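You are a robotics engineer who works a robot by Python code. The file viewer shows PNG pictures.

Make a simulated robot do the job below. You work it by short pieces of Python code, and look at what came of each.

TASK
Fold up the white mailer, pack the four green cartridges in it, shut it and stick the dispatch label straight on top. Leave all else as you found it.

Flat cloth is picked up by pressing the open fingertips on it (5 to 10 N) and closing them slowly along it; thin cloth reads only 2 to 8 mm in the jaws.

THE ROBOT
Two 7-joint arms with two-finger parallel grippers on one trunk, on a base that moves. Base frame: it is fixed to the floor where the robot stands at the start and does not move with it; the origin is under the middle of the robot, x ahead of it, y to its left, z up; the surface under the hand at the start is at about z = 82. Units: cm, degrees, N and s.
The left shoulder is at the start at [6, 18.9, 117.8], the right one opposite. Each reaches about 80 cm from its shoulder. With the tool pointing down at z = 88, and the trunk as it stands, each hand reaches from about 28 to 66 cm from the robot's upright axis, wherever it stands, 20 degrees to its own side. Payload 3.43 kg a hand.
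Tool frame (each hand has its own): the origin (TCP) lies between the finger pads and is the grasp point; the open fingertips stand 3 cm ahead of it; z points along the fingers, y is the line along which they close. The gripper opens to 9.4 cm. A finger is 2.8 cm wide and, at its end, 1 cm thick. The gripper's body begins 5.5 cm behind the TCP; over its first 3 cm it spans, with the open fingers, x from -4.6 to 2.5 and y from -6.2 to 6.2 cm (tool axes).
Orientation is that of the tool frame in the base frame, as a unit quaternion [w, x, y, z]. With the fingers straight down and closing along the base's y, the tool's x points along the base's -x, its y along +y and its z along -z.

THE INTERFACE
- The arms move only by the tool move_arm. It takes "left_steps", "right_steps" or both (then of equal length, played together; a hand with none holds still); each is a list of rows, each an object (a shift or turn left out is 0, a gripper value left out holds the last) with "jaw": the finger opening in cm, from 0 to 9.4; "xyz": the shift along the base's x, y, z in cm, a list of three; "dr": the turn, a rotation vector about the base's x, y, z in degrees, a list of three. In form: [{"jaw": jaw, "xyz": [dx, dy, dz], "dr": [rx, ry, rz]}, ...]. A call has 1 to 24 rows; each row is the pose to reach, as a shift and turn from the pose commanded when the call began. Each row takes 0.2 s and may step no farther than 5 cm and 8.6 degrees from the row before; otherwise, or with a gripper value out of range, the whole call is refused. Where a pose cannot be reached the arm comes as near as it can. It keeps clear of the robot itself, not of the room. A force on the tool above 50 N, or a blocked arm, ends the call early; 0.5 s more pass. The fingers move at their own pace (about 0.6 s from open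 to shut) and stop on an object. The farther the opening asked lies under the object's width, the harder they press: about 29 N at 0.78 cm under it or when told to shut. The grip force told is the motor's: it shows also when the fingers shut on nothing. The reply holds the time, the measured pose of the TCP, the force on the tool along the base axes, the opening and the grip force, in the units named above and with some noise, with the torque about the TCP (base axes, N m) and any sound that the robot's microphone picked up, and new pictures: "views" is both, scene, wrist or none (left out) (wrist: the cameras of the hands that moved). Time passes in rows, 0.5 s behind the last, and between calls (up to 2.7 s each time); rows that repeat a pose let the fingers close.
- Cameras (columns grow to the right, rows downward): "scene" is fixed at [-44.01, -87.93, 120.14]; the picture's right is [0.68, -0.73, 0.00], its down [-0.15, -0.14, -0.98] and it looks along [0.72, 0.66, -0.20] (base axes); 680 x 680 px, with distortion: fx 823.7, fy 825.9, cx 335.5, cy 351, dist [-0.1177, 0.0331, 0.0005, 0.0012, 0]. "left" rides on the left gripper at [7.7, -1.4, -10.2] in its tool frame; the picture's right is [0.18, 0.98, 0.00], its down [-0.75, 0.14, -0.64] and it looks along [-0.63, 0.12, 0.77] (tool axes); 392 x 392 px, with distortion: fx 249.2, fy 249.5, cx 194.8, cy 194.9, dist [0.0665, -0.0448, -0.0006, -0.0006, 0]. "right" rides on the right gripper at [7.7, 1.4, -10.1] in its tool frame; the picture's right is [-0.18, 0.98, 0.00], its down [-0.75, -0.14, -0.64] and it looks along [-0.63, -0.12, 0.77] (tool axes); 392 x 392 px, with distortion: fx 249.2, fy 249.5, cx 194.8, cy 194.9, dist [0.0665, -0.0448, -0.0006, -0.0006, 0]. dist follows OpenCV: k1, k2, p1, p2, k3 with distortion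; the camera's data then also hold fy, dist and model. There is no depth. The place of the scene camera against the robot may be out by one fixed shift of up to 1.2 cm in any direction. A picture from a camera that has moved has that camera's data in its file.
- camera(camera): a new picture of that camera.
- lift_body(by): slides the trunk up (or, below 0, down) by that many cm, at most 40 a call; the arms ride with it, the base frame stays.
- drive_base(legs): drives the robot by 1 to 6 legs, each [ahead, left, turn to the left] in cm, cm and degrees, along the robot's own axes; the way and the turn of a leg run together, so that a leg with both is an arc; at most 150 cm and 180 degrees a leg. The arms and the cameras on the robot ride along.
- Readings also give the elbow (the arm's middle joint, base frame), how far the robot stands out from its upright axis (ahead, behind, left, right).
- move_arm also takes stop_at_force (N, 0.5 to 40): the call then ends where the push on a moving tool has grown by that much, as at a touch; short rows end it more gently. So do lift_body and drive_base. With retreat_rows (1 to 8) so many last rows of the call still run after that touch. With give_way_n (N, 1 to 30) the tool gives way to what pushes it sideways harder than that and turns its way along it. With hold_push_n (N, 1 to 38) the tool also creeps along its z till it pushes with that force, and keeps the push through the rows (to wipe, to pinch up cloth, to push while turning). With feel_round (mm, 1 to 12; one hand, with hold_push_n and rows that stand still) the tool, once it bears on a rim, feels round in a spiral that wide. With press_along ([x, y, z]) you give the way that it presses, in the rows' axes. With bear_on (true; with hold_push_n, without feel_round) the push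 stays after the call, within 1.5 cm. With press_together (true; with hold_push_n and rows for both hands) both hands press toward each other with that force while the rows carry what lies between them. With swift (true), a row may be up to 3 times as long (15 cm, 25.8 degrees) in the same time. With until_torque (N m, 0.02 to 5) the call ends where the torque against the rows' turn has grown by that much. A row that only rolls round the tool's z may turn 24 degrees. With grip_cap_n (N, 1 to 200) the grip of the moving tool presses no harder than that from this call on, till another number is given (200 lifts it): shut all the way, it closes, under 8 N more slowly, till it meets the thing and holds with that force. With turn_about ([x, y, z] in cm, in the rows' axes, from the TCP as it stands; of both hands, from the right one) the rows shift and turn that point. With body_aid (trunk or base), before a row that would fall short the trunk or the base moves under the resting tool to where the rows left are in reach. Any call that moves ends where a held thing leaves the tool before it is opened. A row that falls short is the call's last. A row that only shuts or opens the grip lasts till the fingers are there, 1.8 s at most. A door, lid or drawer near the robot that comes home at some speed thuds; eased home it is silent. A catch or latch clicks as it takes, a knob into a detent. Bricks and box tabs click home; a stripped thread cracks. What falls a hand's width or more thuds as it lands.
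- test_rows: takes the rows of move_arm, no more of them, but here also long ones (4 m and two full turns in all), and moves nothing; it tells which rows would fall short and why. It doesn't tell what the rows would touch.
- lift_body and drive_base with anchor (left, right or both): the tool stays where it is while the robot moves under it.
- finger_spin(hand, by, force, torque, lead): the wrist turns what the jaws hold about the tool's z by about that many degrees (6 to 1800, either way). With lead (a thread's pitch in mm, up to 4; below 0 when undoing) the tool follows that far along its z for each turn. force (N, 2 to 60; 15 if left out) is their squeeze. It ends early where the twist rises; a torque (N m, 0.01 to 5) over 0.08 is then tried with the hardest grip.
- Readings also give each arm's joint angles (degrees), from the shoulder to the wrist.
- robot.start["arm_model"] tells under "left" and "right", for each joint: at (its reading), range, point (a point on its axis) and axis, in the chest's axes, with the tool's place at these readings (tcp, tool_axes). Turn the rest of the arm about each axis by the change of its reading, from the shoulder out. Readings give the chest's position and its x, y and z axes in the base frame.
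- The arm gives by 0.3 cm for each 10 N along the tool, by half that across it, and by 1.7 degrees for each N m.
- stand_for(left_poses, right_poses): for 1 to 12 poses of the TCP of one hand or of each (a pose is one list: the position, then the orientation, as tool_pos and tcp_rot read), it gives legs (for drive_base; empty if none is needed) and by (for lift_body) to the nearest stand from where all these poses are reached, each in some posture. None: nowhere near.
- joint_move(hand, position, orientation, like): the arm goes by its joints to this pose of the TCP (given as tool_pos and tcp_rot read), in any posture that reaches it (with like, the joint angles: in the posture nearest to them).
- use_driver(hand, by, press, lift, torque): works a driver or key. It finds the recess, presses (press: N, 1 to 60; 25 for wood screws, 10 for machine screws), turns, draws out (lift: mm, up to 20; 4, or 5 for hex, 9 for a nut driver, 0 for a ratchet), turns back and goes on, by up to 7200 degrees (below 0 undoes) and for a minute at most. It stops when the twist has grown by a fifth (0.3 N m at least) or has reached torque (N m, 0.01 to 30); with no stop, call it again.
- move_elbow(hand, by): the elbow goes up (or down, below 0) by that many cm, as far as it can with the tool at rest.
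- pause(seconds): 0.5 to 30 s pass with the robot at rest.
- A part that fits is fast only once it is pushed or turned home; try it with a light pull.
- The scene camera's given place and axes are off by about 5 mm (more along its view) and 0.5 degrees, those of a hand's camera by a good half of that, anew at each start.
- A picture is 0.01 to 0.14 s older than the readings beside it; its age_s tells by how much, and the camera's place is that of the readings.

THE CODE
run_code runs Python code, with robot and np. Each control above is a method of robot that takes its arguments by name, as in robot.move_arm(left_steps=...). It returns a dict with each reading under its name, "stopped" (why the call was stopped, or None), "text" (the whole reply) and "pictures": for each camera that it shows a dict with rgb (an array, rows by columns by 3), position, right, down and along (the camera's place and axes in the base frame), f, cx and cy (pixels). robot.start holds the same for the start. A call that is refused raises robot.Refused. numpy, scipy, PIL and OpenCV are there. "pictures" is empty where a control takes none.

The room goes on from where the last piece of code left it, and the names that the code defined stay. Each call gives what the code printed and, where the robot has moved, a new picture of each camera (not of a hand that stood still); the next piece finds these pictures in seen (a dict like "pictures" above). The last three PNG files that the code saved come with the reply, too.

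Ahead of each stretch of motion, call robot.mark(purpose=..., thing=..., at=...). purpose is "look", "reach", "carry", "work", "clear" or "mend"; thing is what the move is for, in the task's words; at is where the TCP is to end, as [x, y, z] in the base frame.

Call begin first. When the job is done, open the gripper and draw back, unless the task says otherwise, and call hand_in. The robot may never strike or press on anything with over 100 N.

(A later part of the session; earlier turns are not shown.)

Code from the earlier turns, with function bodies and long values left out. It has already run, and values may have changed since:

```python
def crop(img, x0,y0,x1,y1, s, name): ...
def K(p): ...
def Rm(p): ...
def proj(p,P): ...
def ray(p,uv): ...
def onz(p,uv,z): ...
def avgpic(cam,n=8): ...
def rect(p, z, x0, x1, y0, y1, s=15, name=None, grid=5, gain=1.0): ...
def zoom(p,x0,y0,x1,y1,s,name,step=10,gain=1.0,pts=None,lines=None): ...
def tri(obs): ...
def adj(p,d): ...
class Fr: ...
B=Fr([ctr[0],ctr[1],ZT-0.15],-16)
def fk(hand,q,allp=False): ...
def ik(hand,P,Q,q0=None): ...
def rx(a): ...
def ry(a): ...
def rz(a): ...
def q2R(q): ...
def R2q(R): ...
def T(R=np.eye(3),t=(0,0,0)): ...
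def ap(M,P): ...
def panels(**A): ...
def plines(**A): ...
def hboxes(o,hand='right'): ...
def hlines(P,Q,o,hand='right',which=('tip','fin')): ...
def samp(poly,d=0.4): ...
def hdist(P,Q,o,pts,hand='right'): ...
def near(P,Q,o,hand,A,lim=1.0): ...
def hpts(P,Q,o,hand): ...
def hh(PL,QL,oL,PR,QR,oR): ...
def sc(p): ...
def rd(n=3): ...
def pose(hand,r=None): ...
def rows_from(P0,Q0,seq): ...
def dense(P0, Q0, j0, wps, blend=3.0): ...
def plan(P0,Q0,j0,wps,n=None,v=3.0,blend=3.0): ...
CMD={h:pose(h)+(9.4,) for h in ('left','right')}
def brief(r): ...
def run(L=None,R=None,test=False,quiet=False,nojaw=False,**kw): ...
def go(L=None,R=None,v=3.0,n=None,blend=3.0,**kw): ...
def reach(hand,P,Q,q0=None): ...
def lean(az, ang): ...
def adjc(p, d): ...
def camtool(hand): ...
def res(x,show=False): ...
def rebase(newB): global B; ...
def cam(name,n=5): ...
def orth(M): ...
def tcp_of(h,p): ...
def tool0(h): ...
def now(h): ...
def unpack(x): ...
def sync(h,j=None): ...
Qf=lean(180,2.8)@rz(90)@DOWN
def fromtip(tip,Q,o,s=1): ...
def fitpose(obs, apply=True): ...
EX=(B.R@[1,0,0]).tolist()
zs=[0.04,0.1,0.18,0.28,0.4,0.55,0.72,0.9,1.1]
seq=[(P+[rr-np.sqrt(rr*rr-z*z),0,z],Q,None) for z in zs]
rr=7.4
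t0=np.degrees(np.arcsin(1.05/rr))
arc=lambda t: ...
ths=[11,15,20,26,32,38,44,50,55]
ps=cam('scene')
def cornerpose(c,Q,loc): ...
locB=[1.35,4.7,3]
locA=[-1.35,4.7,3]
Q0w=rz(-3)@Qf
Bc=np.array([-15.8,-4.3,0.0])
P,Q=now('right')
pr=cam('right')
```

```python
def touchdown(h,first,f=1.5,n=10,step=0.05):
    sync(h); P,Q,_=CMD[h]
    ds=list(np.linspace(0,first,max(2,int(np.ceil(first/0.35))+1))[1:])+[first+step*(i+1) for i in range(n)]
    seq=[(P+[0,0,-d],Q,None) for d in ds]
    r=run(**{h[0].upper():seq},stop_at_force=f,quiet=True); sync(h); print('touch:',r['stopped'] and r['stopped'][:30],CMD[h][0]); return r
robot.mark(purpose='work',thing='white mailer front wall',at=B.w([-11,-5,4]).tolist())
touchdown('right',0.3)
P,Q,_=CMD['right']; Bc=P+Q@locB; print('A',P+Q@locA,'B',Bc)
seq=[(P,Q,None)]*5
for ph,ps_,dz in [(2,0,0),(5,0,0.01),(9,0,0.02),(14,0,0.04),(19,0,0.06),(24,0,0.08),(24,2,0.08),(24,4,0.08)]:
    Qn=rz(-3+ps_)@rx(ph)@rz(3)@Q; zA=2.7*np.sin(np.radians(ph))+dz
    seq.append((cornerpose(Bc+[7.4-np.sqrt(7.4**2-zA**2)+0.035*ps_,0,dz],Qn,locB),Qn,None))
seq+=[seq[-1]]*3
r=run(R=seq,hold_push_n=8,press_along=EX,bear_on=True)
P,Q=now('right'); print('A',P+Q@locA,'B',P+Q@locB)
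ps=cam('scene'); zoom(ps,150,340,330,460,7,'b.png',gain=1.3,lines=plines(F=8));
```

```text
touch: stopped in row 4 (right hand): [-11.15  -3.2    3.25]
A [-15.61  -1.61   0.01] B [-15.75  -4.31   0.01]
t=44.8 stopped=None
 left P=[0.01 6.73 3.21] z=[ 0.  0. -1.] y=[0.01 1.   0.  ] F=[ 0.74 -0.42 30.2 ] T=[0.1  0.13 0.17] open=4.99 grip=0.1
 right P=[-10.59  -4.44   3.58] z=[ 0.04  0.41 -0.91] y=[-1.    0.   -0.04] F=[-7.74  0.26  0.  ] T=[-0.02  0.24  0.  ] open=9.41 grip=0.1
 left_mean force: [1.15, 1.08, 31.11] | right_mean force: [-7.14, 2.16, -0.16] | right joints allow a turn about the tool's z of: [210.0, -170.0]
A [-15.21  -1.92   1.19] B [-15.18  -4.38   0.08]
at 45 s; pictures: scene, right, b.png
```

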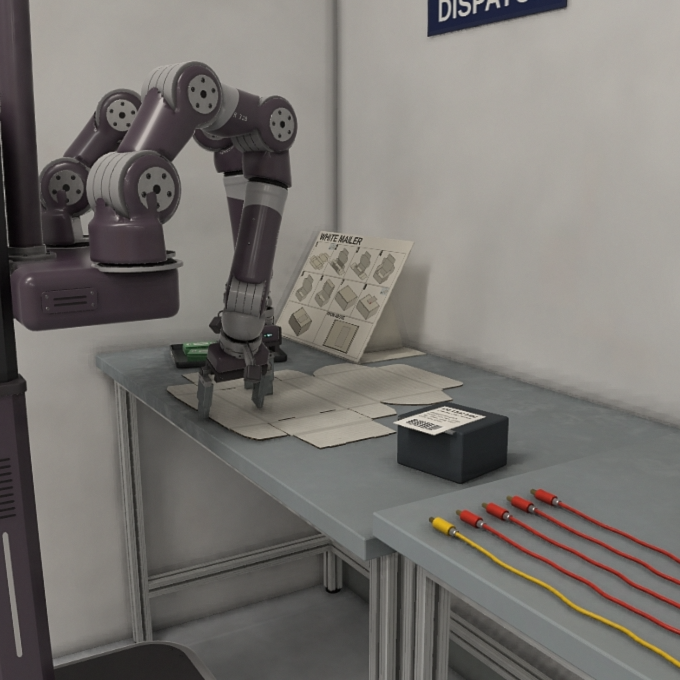

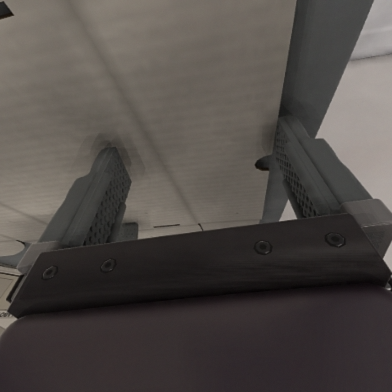

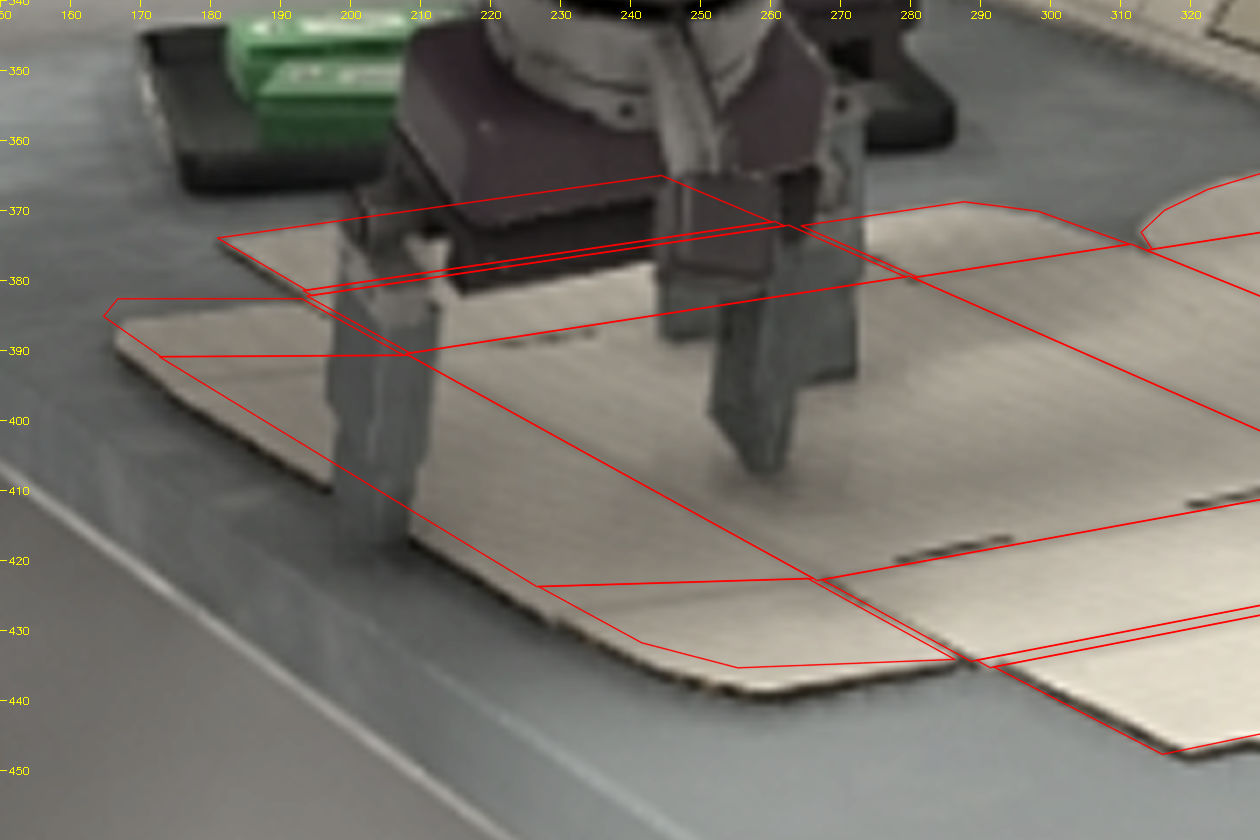

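```python
sync('right'); P,Q,_=CMD['right']; t0=2.6
ths=[3.5,5,7,9.5,12,14,14,14,14,14]
r=run(R=[(P+arc(t)-arc(t0),Q,None) for t in ths],hold_push_n=8.5,press_along=EX,bear_on=True)
print(np.array(r['right_mean force'])@B.R)
P,Q=now('right'); print('A',P+Q@locA,'B',P+Q@locB)
ps=cam('scene'); zoom(ps,150,340,330,460,7,'b.png',gain=1.3,lines=plines(F=14));
pr=cam('right'); zoom(pr,100,0,392,250,4,'a.png',gain=1.5,lines=plines(F=14));
```

```text
t=47.0 stopped=None
 left P=[0.01 6.73 3.21] z=[ 0.  0. -1.] y=[0.01 1.   0.  ] F=[ 1.69  1.4  30.6 ] T=[0.1  0.1  0.19] open=4.99 grip=0.1
 right P=[-10.45  -4.5    5.05] z=[ 0.03  0.41 -0.91] y=[-1.    0.   -0.04] F=[-8.59 -1.94 -2.9 ] T=[-0.03  0.16  0.04] open=9.41 grip=0.1
 left_mean force: [1.44, 0.98, 30.64] | right_mean force: [-8.58, 0.81, -1.49] | right joints allow a turn about the tool's z of: [210.0, -170.0]
[-8.49 -1.49 -1.49]
A [-15.05  -1.94   2.61] B [-15.01  -4.4    1.5 ]
at 47 s; pictures: scene, right, b.png, a.png
```

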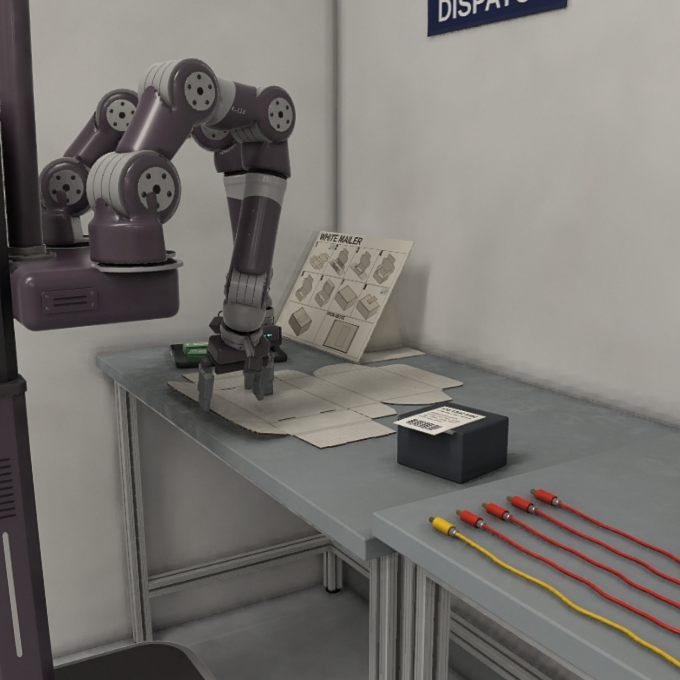

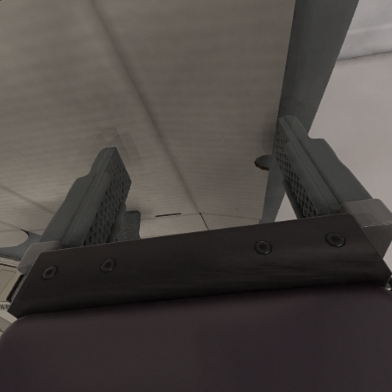

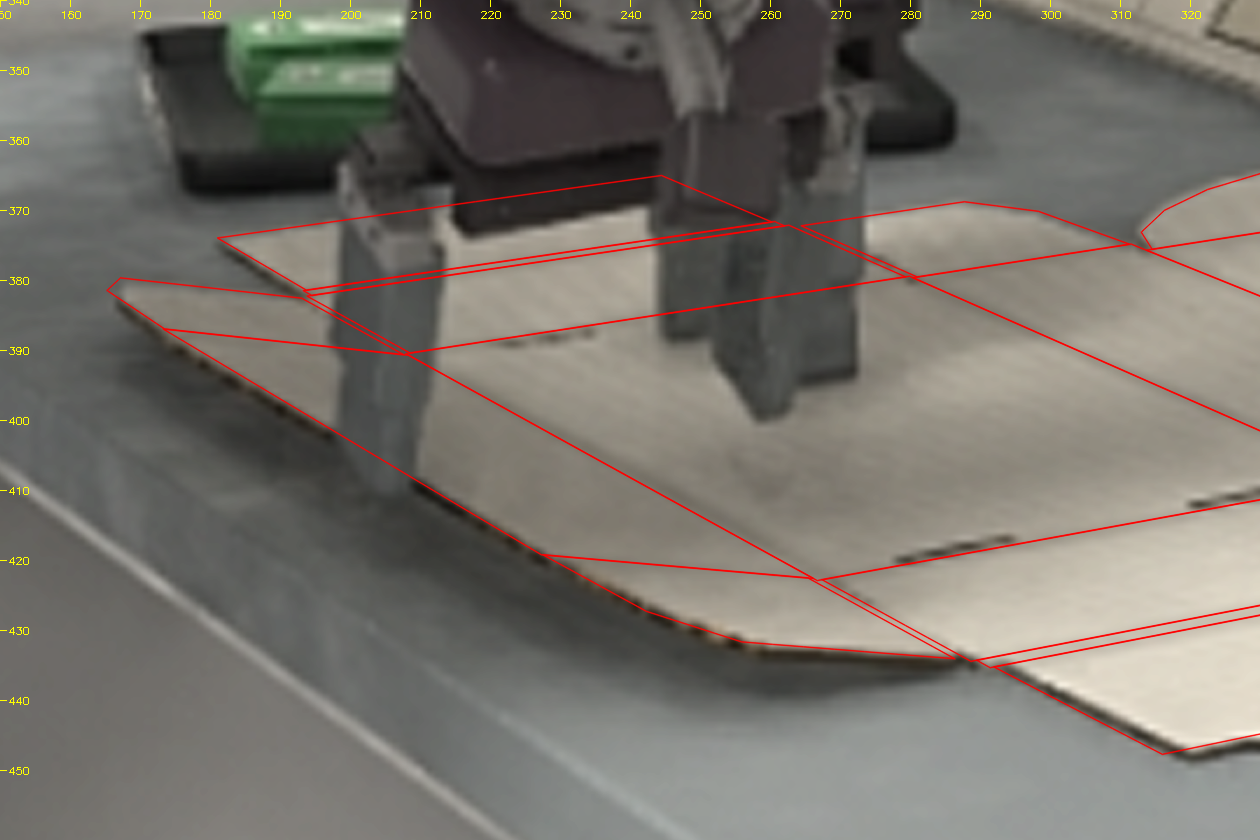

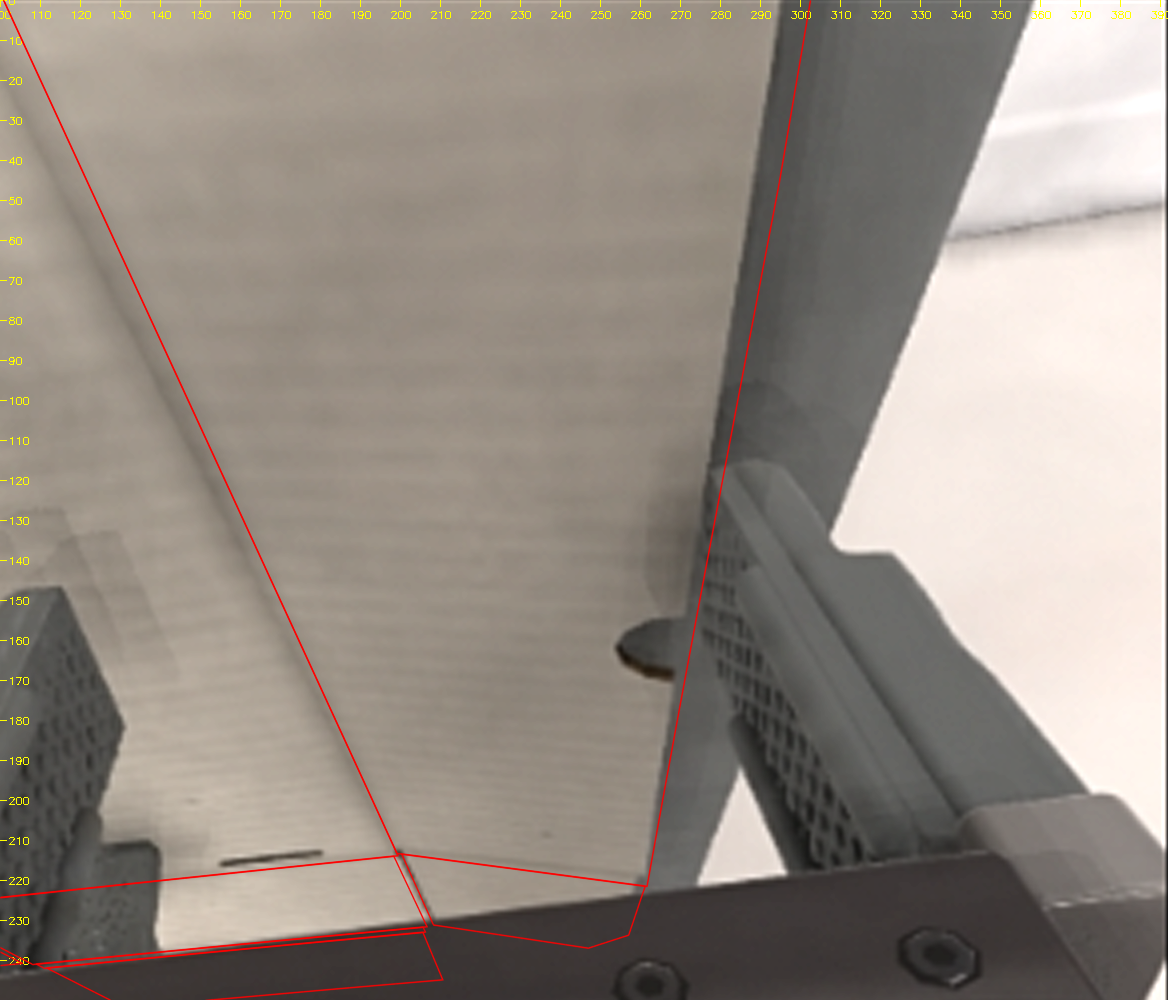

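```python
sync('right'); P,Q,_=CMD['right']; t0=13.5
ths=[15.5,18.5,22,26,30,33.5,36,36,36,36]
r=run(R=[(P+arc(t)-arc(t0),Q,None) for t in ths],hold_push_n=8,press_along=EX,bear_on=True)
print(np.array(r['right_mean force'])@B.R)
P,Q=now('right'); print('A',P+Q@locA,'B',P+Q@locB)
ps=cam('scene'); zoom(ps,150,330,330,460,7,'b.png',gain=1.3,lines=plines(F=36));
```

```text
t=49.3 stopped=None
 left P=[0.21 6.78 3.18] z=[ 0.  0. -1.] y=[0.01 1.   0.  ] F=[-0.51 -0.04 33.3 ] T=[0.06 0.11 0.22] open=4.99 grip=0.4
 right P=[-8.82 -4.3   7.59] z=[ 0.05  0.41 -0.91] y=[-1.    0.01 -0.05] F=[ 0.32 -0.43 -0.2 ] T=[-0.04  0.02  0.03] open=9.41 grip=0.1
 left_mean force: [-0.14, 0.57, 32.3] | right_mean force: [-0.68, 0.02, -0.03] | right joints allow a turn about the tool's z of: [210.0, -190.0]
[-0.66 -0.16 -0.03]
A [-13.52  -1.68   5.41] B [-13.48  -4.14   4.29]
at 49 s; pictures: scene, right, b.png
```

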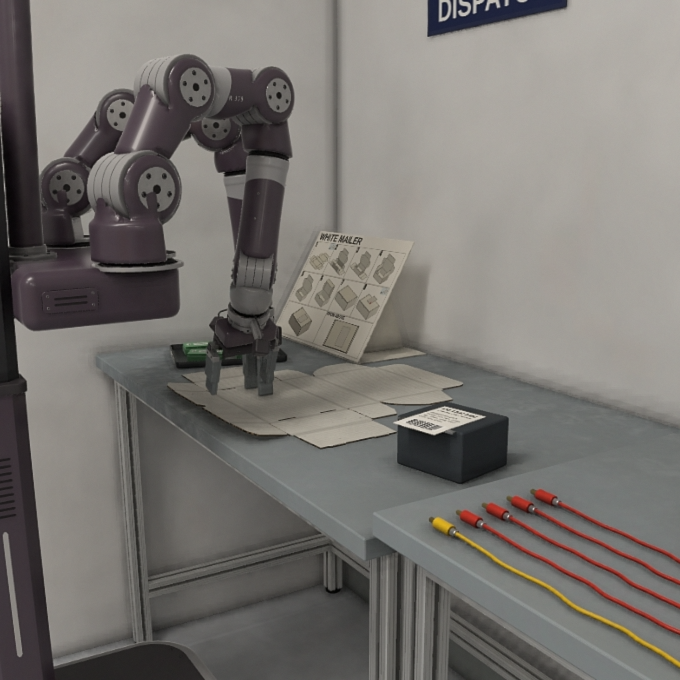

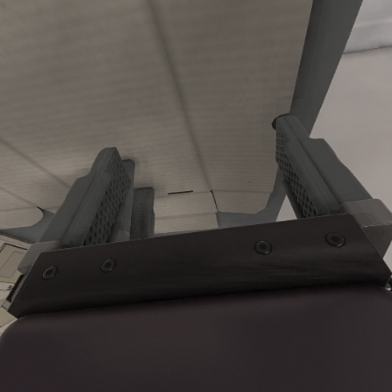

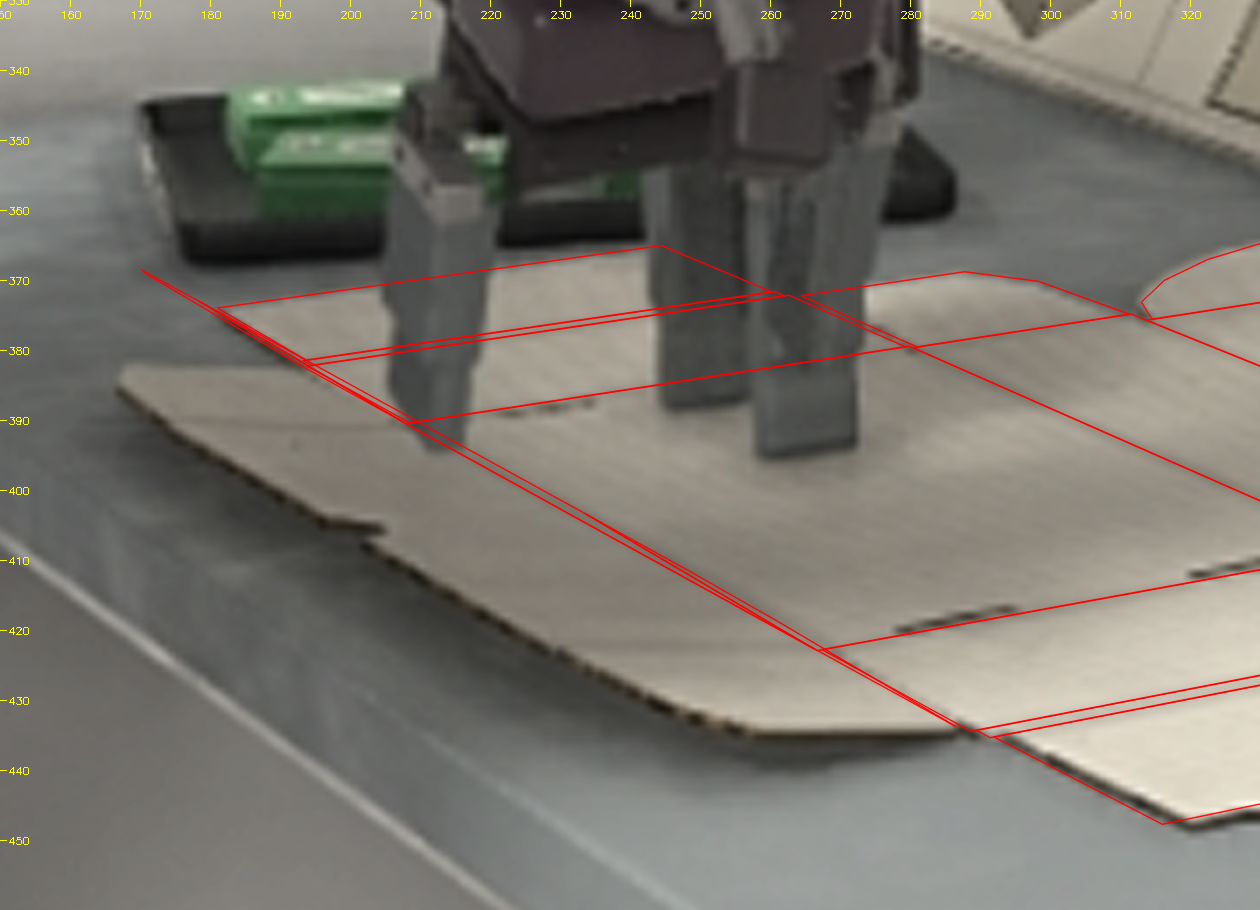

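```python
sync('right'); P,Q,_=CMD['right']; Qw=rz(0.5)@rx(24)@Qf
robot.mark(purpose='mend',thing='white mailer front wall',at=B.w(cornerpose([-15.5,-4.2,0.2],Qw,locB)).tolist())
r=go(R=[(cornerpose([-15.6,-4.2,2.6],Qw,locB),Qw,9.4),(cornerpose([-15.45,-4.2,0.2],Qw,locB),Qw,9.4)],n=5,blend=0.6)
P,Q=now('right'); print('A',P+Q@locA,'B',P+Q@locB)
pr=cam('right'); zoom(pr,100,0,392,250,4,'a.png',gain=1.5,lines=plines(F=9));
```

```text
t=50.6 stopped=None
 left P=[0.21 6.78 3.18] z=[ 0.  0. -1.] y=[0.01 1.   0.  ] F=[-1.23  0.7  31.5 ] T=[0.09 0.13 0.21] open=4.99 grip=0.1
 right P=[-10.77  -4.4    3.46] z=[ 0.04  0.41 -0.91] y=[-1.    0.01 -0.04] F=[-0.06 -0.54 -1.2 ] T=[-0.03  0.   -0.02] open=9.41 grip=0.1
 right joints allow a turn about the tool's z of: [220.0, -160.0]
A [-15.5   -1.97   1.25] B [-15.47  -4.44   0.15]
at 51 s; pictures: scene, right, a.png
```

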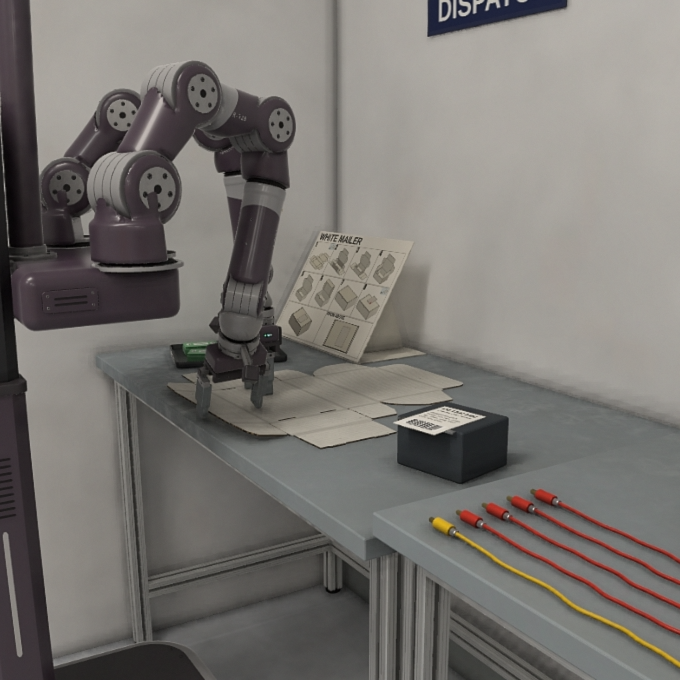

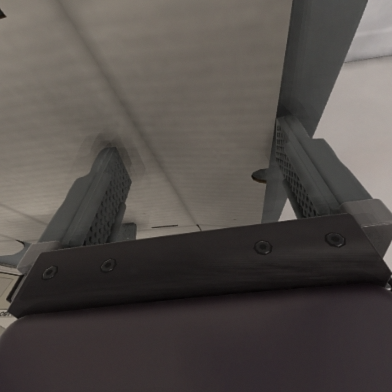

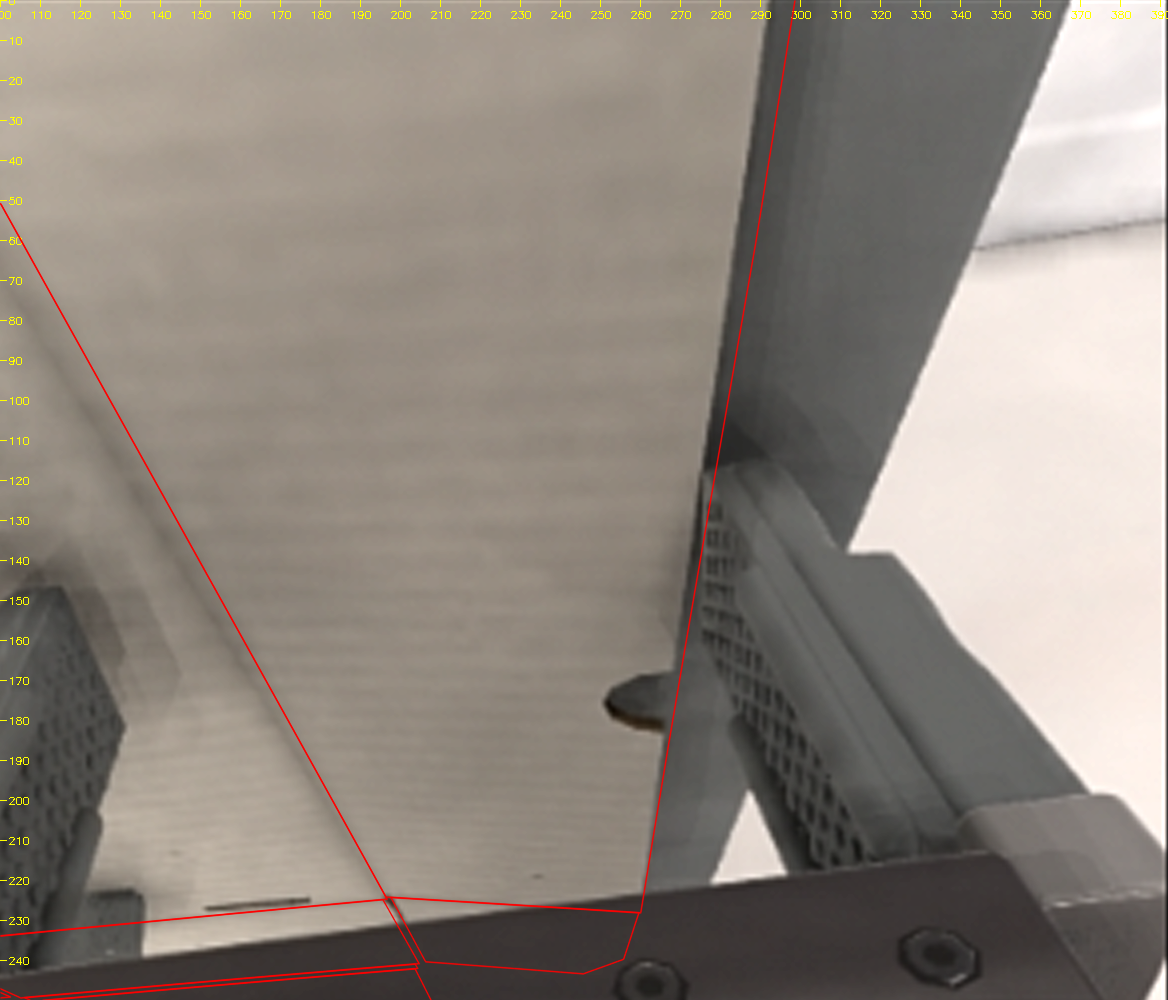

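```python
robot.mark(purpose='work',thing='white mailer front wall',at=B.w([0,-4.4,8.7]).tolist())
sync('right'); P,Q,_=CMD['right']; t0=9
ths=[9,9,9,9,11,14,18,23,28,33,38,43,48,53,58,62,65,65,65]
r=run(R=[(P+arc(t)-arc(t0)+[0.1,0,0],Q,None) for t in ths],hold_push_n=7.5,press_along=EX)
print(np.array(r['right_mean force'])@B.R)
P,Q=now('right'); print('A',P+Q@locA,'B',P+Q@locB)
ps=cam('scene'); zoom(ps,150,320,330,460,7,'b.png',gain=1.3,lines=plines(F=65));
```

```text
t=54.9 stopped=None
 left P=[0.21 6.78 3.18] z=[ 0.  0. -1.] y=[0.01 1.   0.  ] F=[ 1.03  1.53 31.8 ] T=[0.12 0.13 0.23] open=4.99 grip=0.3
 right P=[-7.7  -4.29  9.03] z=[ 0.04  0.4  -0.91] y=[-1.    0.01 -0.04] F=[-5.18  0.35  1.1 ] T=[-0.    0.16  0.05] open=9.41 grip=0.2
 left_mean force: [1.13, 0.74, 31.54] | right_mean force: [-4.55, 1.31, -0.25] | right joints allow a turn about the tool's z of: [210.0, -200.0]
[-4.73  0.06 -0.25]
A [-12.31  -1.77   6.78] B [-12.29  -4.24   5.69]
at 55 s; pictures: scene, right, b.png
```

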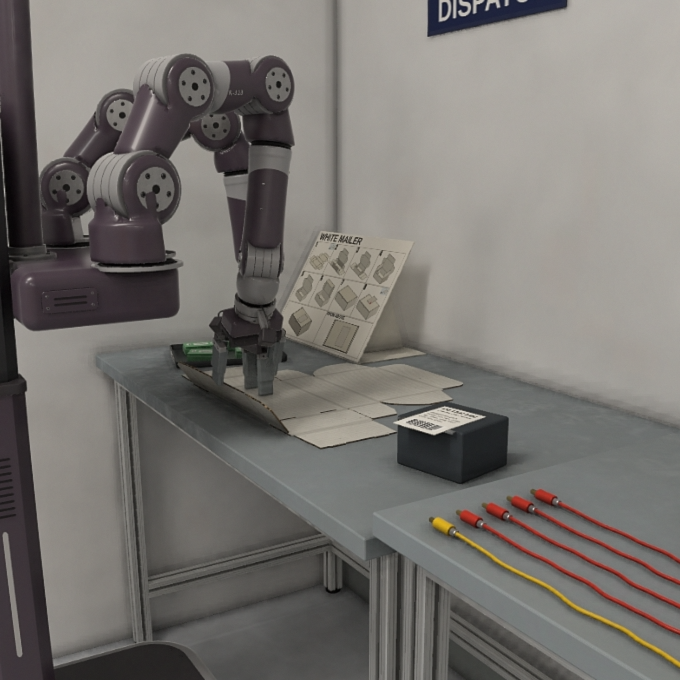

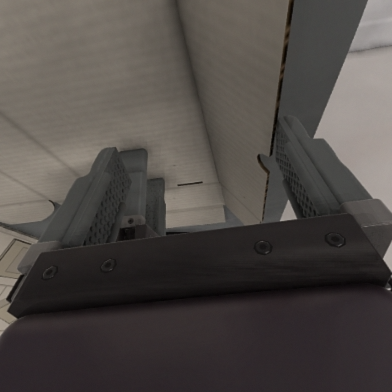

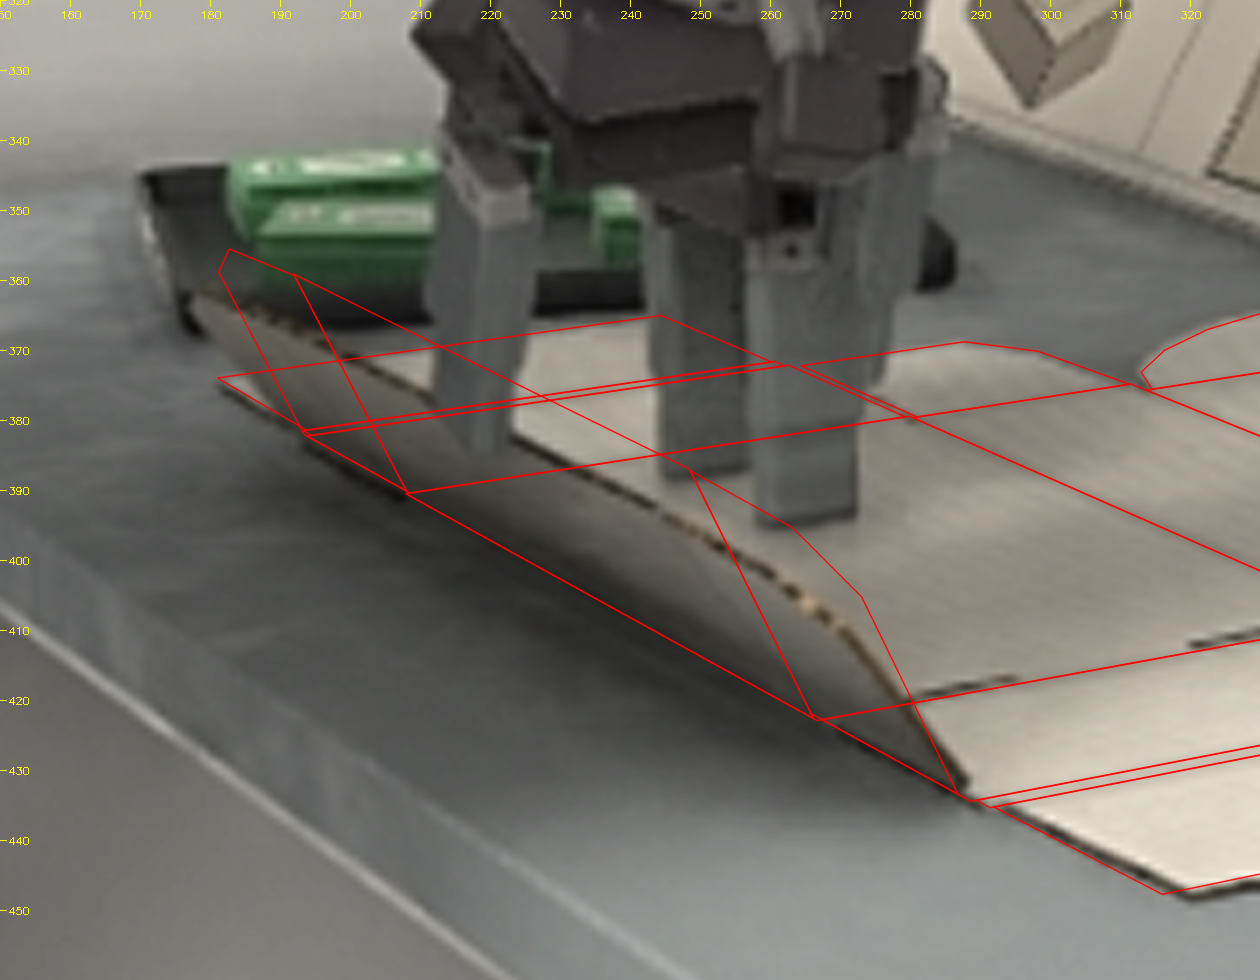

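```python
sync('right'); P,Q,_=CMD['right']; B0=P+Q@locB
pts=[(-11.75,5.95),(-11.0,6.2),(-10.0,6.25),(-8.9,6.2),(-7.8,6.0),(-6.8,5.75),(-6.0,5.5),(-5.65,5.4),(-5.65,5.4),(-5.65,5.4)]
seq=[(P+[x-B0[0],0,z-B0[2]],Q,None) for x,z in pts]
r=run(R=seq)
print(np.array(r['right_mean force'])@B.R)
ps=cam('scene'); zoom(ps,150,320,330,460,6,'a.png',gain=1.3,lines=plines(F=112));
robot.mark(purpose='clear',thing='white mailer front wall',at=B.w(P+[-9.3-B0[0],0,6.5-B0[2]]).tolist())
r=run(R=[(P+[x-B0[0],0,z-B0[2]],Q,None) for x,z in [(-6.3,5.65),(-7.6,6.0),(-8.8,6.3),(-9.4,6.5)]])
ps=cam('scene'); zoom(ps,150,320,330,460,6,'b.png',gain=1.3,lines=plines(F=90));
pr=cam('right'); zoom(pr,0,0,392,250,3,'c.png',gain=1.5,lines=plines(F=90));
```

```text
t=56.9 stopped=None
 left P=[0.21 6.78 3.18] z=[ 0.  0. -1.] y=[0.01 1.   0.  ] F=[ 0.18  0.47 32.3 ] T=[0.14 0.14 0.22] open=4.99 grip=0.2
 right P=[-0.87 -4.42  8.79] z=[ 0.04  0.4  -0.91] y=[-1.    0.01 -0.04] F=[-3.6  1.4  2.2] T=[-0.   0.2  0. ] open=9.41 grip=0.0
 left_mean force: [0.48, 0.47, 31.93] | right_mean force: [-2.88, 0.95, 2.11] | right joints allow a turn about the tool's z of: [180.0, -220.0]
[-3.03  0.16  2.11]
t=58.1 stopped=None
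 left P=[0.21 6.78 3.18] z=[ 0.  0. -1.] y=[0.01 1.   0.  ] F=[-0.1  -0.03 32.3 ] T=[0.06 0.14 0.21] open=4.99 grip=0.2
 right P=[-4.59 -4.4   9.99] z=[ 0.04  0.41 -0.91] y=[-1.    0.01 -0.04] F=[-1.68 -0.67  0.  ] T=[-0.01  0.04  0.04] open=9.41 grip=0.1
 right joints allow a turn about the tool's z of: [200.0, -210.0]
at 58 s; pictures: scene, right, a.png, b.png, c.png
```

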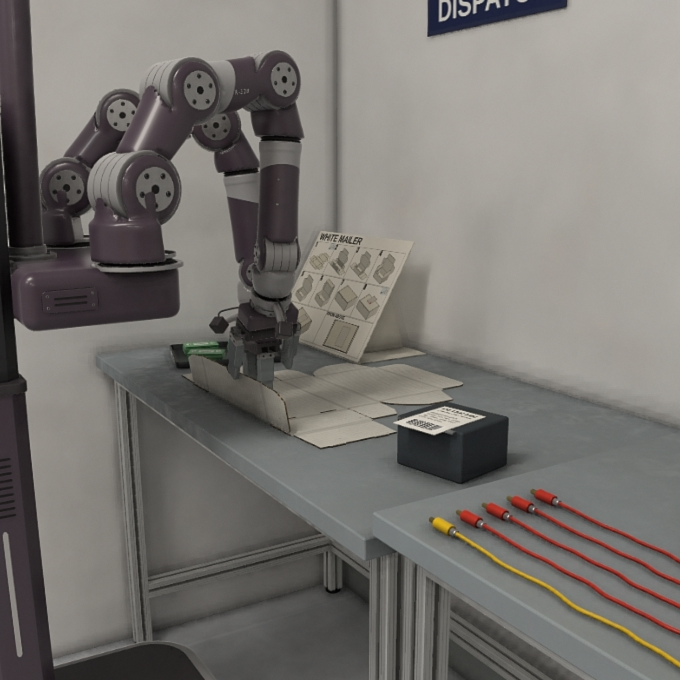

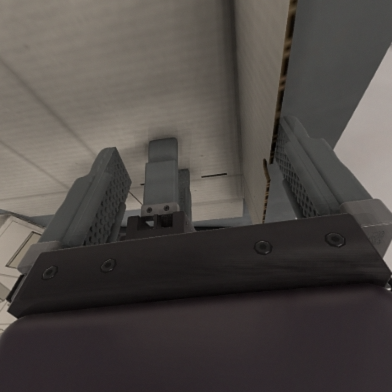

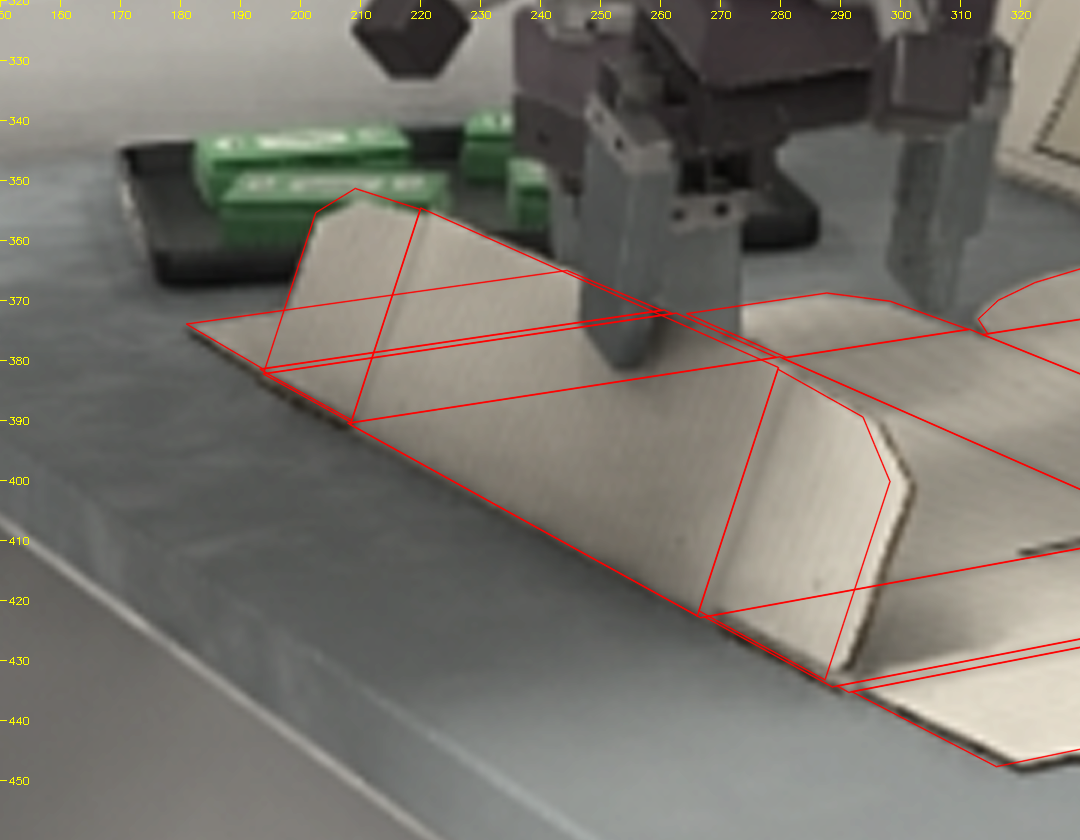

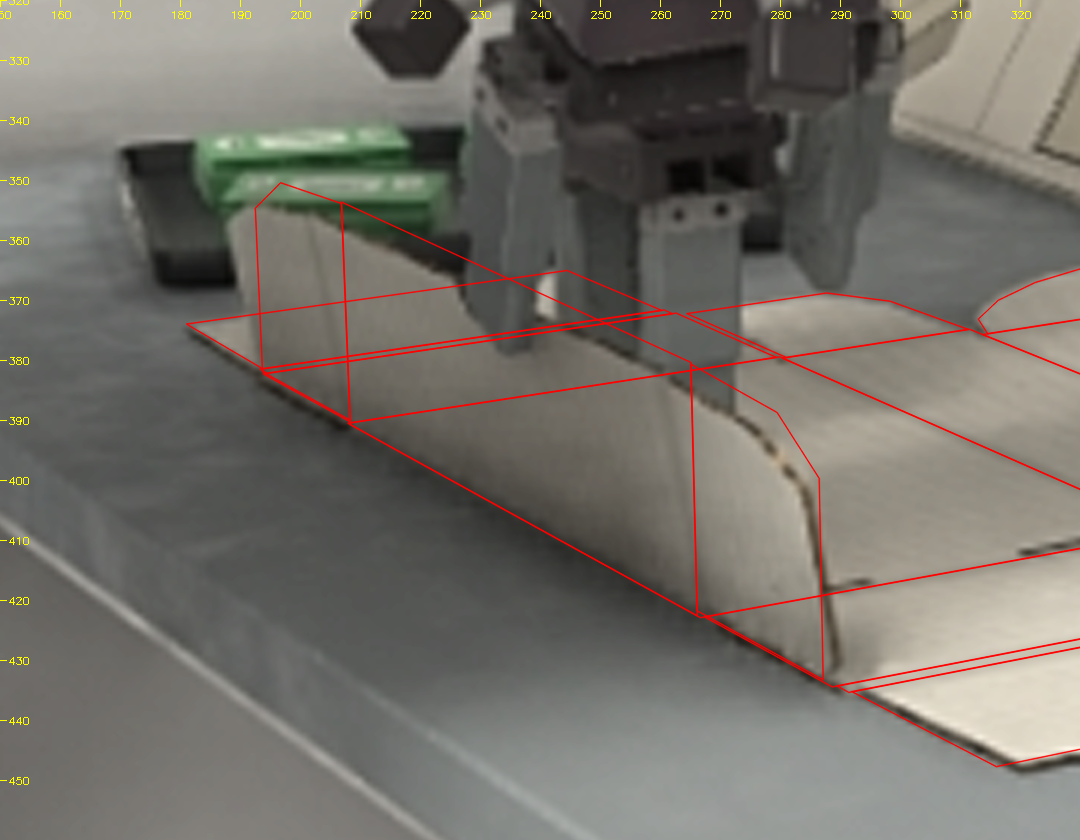

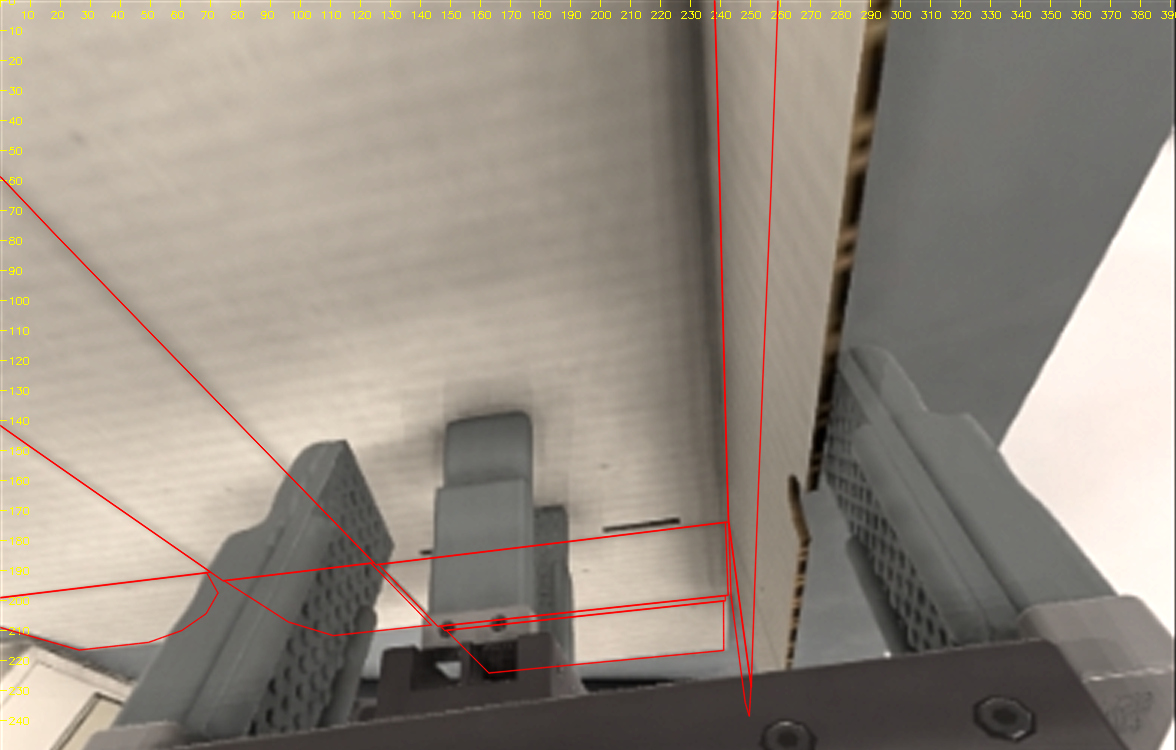

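```python
robot.mark(purpose='work',thing='white mailer front wall',at=B.w([2,-4.4,6.7]).tolist())
sync('right'); P,Q,_=CMD['right']; B0=P+Q@locB
def wp(t,rad=6.0,th=0.15): 
    t=np.radians(t); return (-7.85-rad*np.cos(t)-th*np.sin(t), 0.1+rad*np.sin(t)-th*np.cos(t))
pts=[wp(85,6.2),wp(97),wp(110),wp(122),wp(133),wp(142),wp(147),wp(148),wp(148),wp(148)]
r=run(R=[(P+[x-B0[0],0,z-B0[2]],Q,None) for x,z in pts])
print(np.array(r['right_mean force'])@B.R)
ps=cam('scene'); zoom(ps,150,320,330,460,6,'a.png',gain=1.3,lines=plines(F=148));
robot.mark(purpose='clear',thing='white mailer front wall',at=B.w(P+[-9.6-B0[0],0,8.2-B0[2]]).tolist())
r=run(R=[(P+[x-B0[0],0,z-B0[2]],Q,None) for x,z in [wp(143),wp(130),wp(115,6.2),wp(100,6.5),wp(88,6.8),(-9.3,7.4),(-9.6,8.2)]])
ps=cam('scene'); zoom(ps,150,320,330,460,6,'b.png',gain=1.3,lines=plines(F=85));
pr=cam('right'); zoom(pr,0,0,392,250,3,'c.png',gain=1.5,lines=plines(F=85));
```

```text
t=60.2 stopped=None
 left P=[0.21 6.78 3.18] z=[ 0.  0. -1.] y=[0.01 1.   0.  ] F=[ 1.53  0.83 30.6 ] T=[0.11 0.14 0.2 ] open=4.99 grip=0.3
 right P=[ 1.57 -4.43  7.15] z=[ 0.03  0.4  -0.92] y=[-1.    0.01 -0.02] F=[-6.25 -0.26  9.3 ] T=[-0.01  0.66 -0.03] open=9.41 grip=0.0
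 left_mean force: [1.58, 0.86, 31.66] | right_mean force: [-6.21, 2.12, 9.16] | right joints allow a turn about the tool's z of: [180.0, -220.0]
[-6.55  0.4   9.16]
t=62.3 stopped=None
 left P=[0.22 6.78 3.18] z=[ 0.  0. -1.] y=[0.01 1.   0.  ] F=[-0.11  0.39 33.  ] T=[0.08 0.15 0.21] open=4.99 grip=0.5
 right P=[-4.88 -4.36 11.64] z=[ 0.05  0.4  -0.91] y=[-1.    0.01 -0.05] F=[ 0.03  0.63 -0.4 ] T=[0.   0.   0.04] open=9.41 grip=0.0
 right joints allow a turn about the tool's z of: [190.0, -220.0]
at 62 s; pictures: scene, right, a.png, b.png, c.png
```

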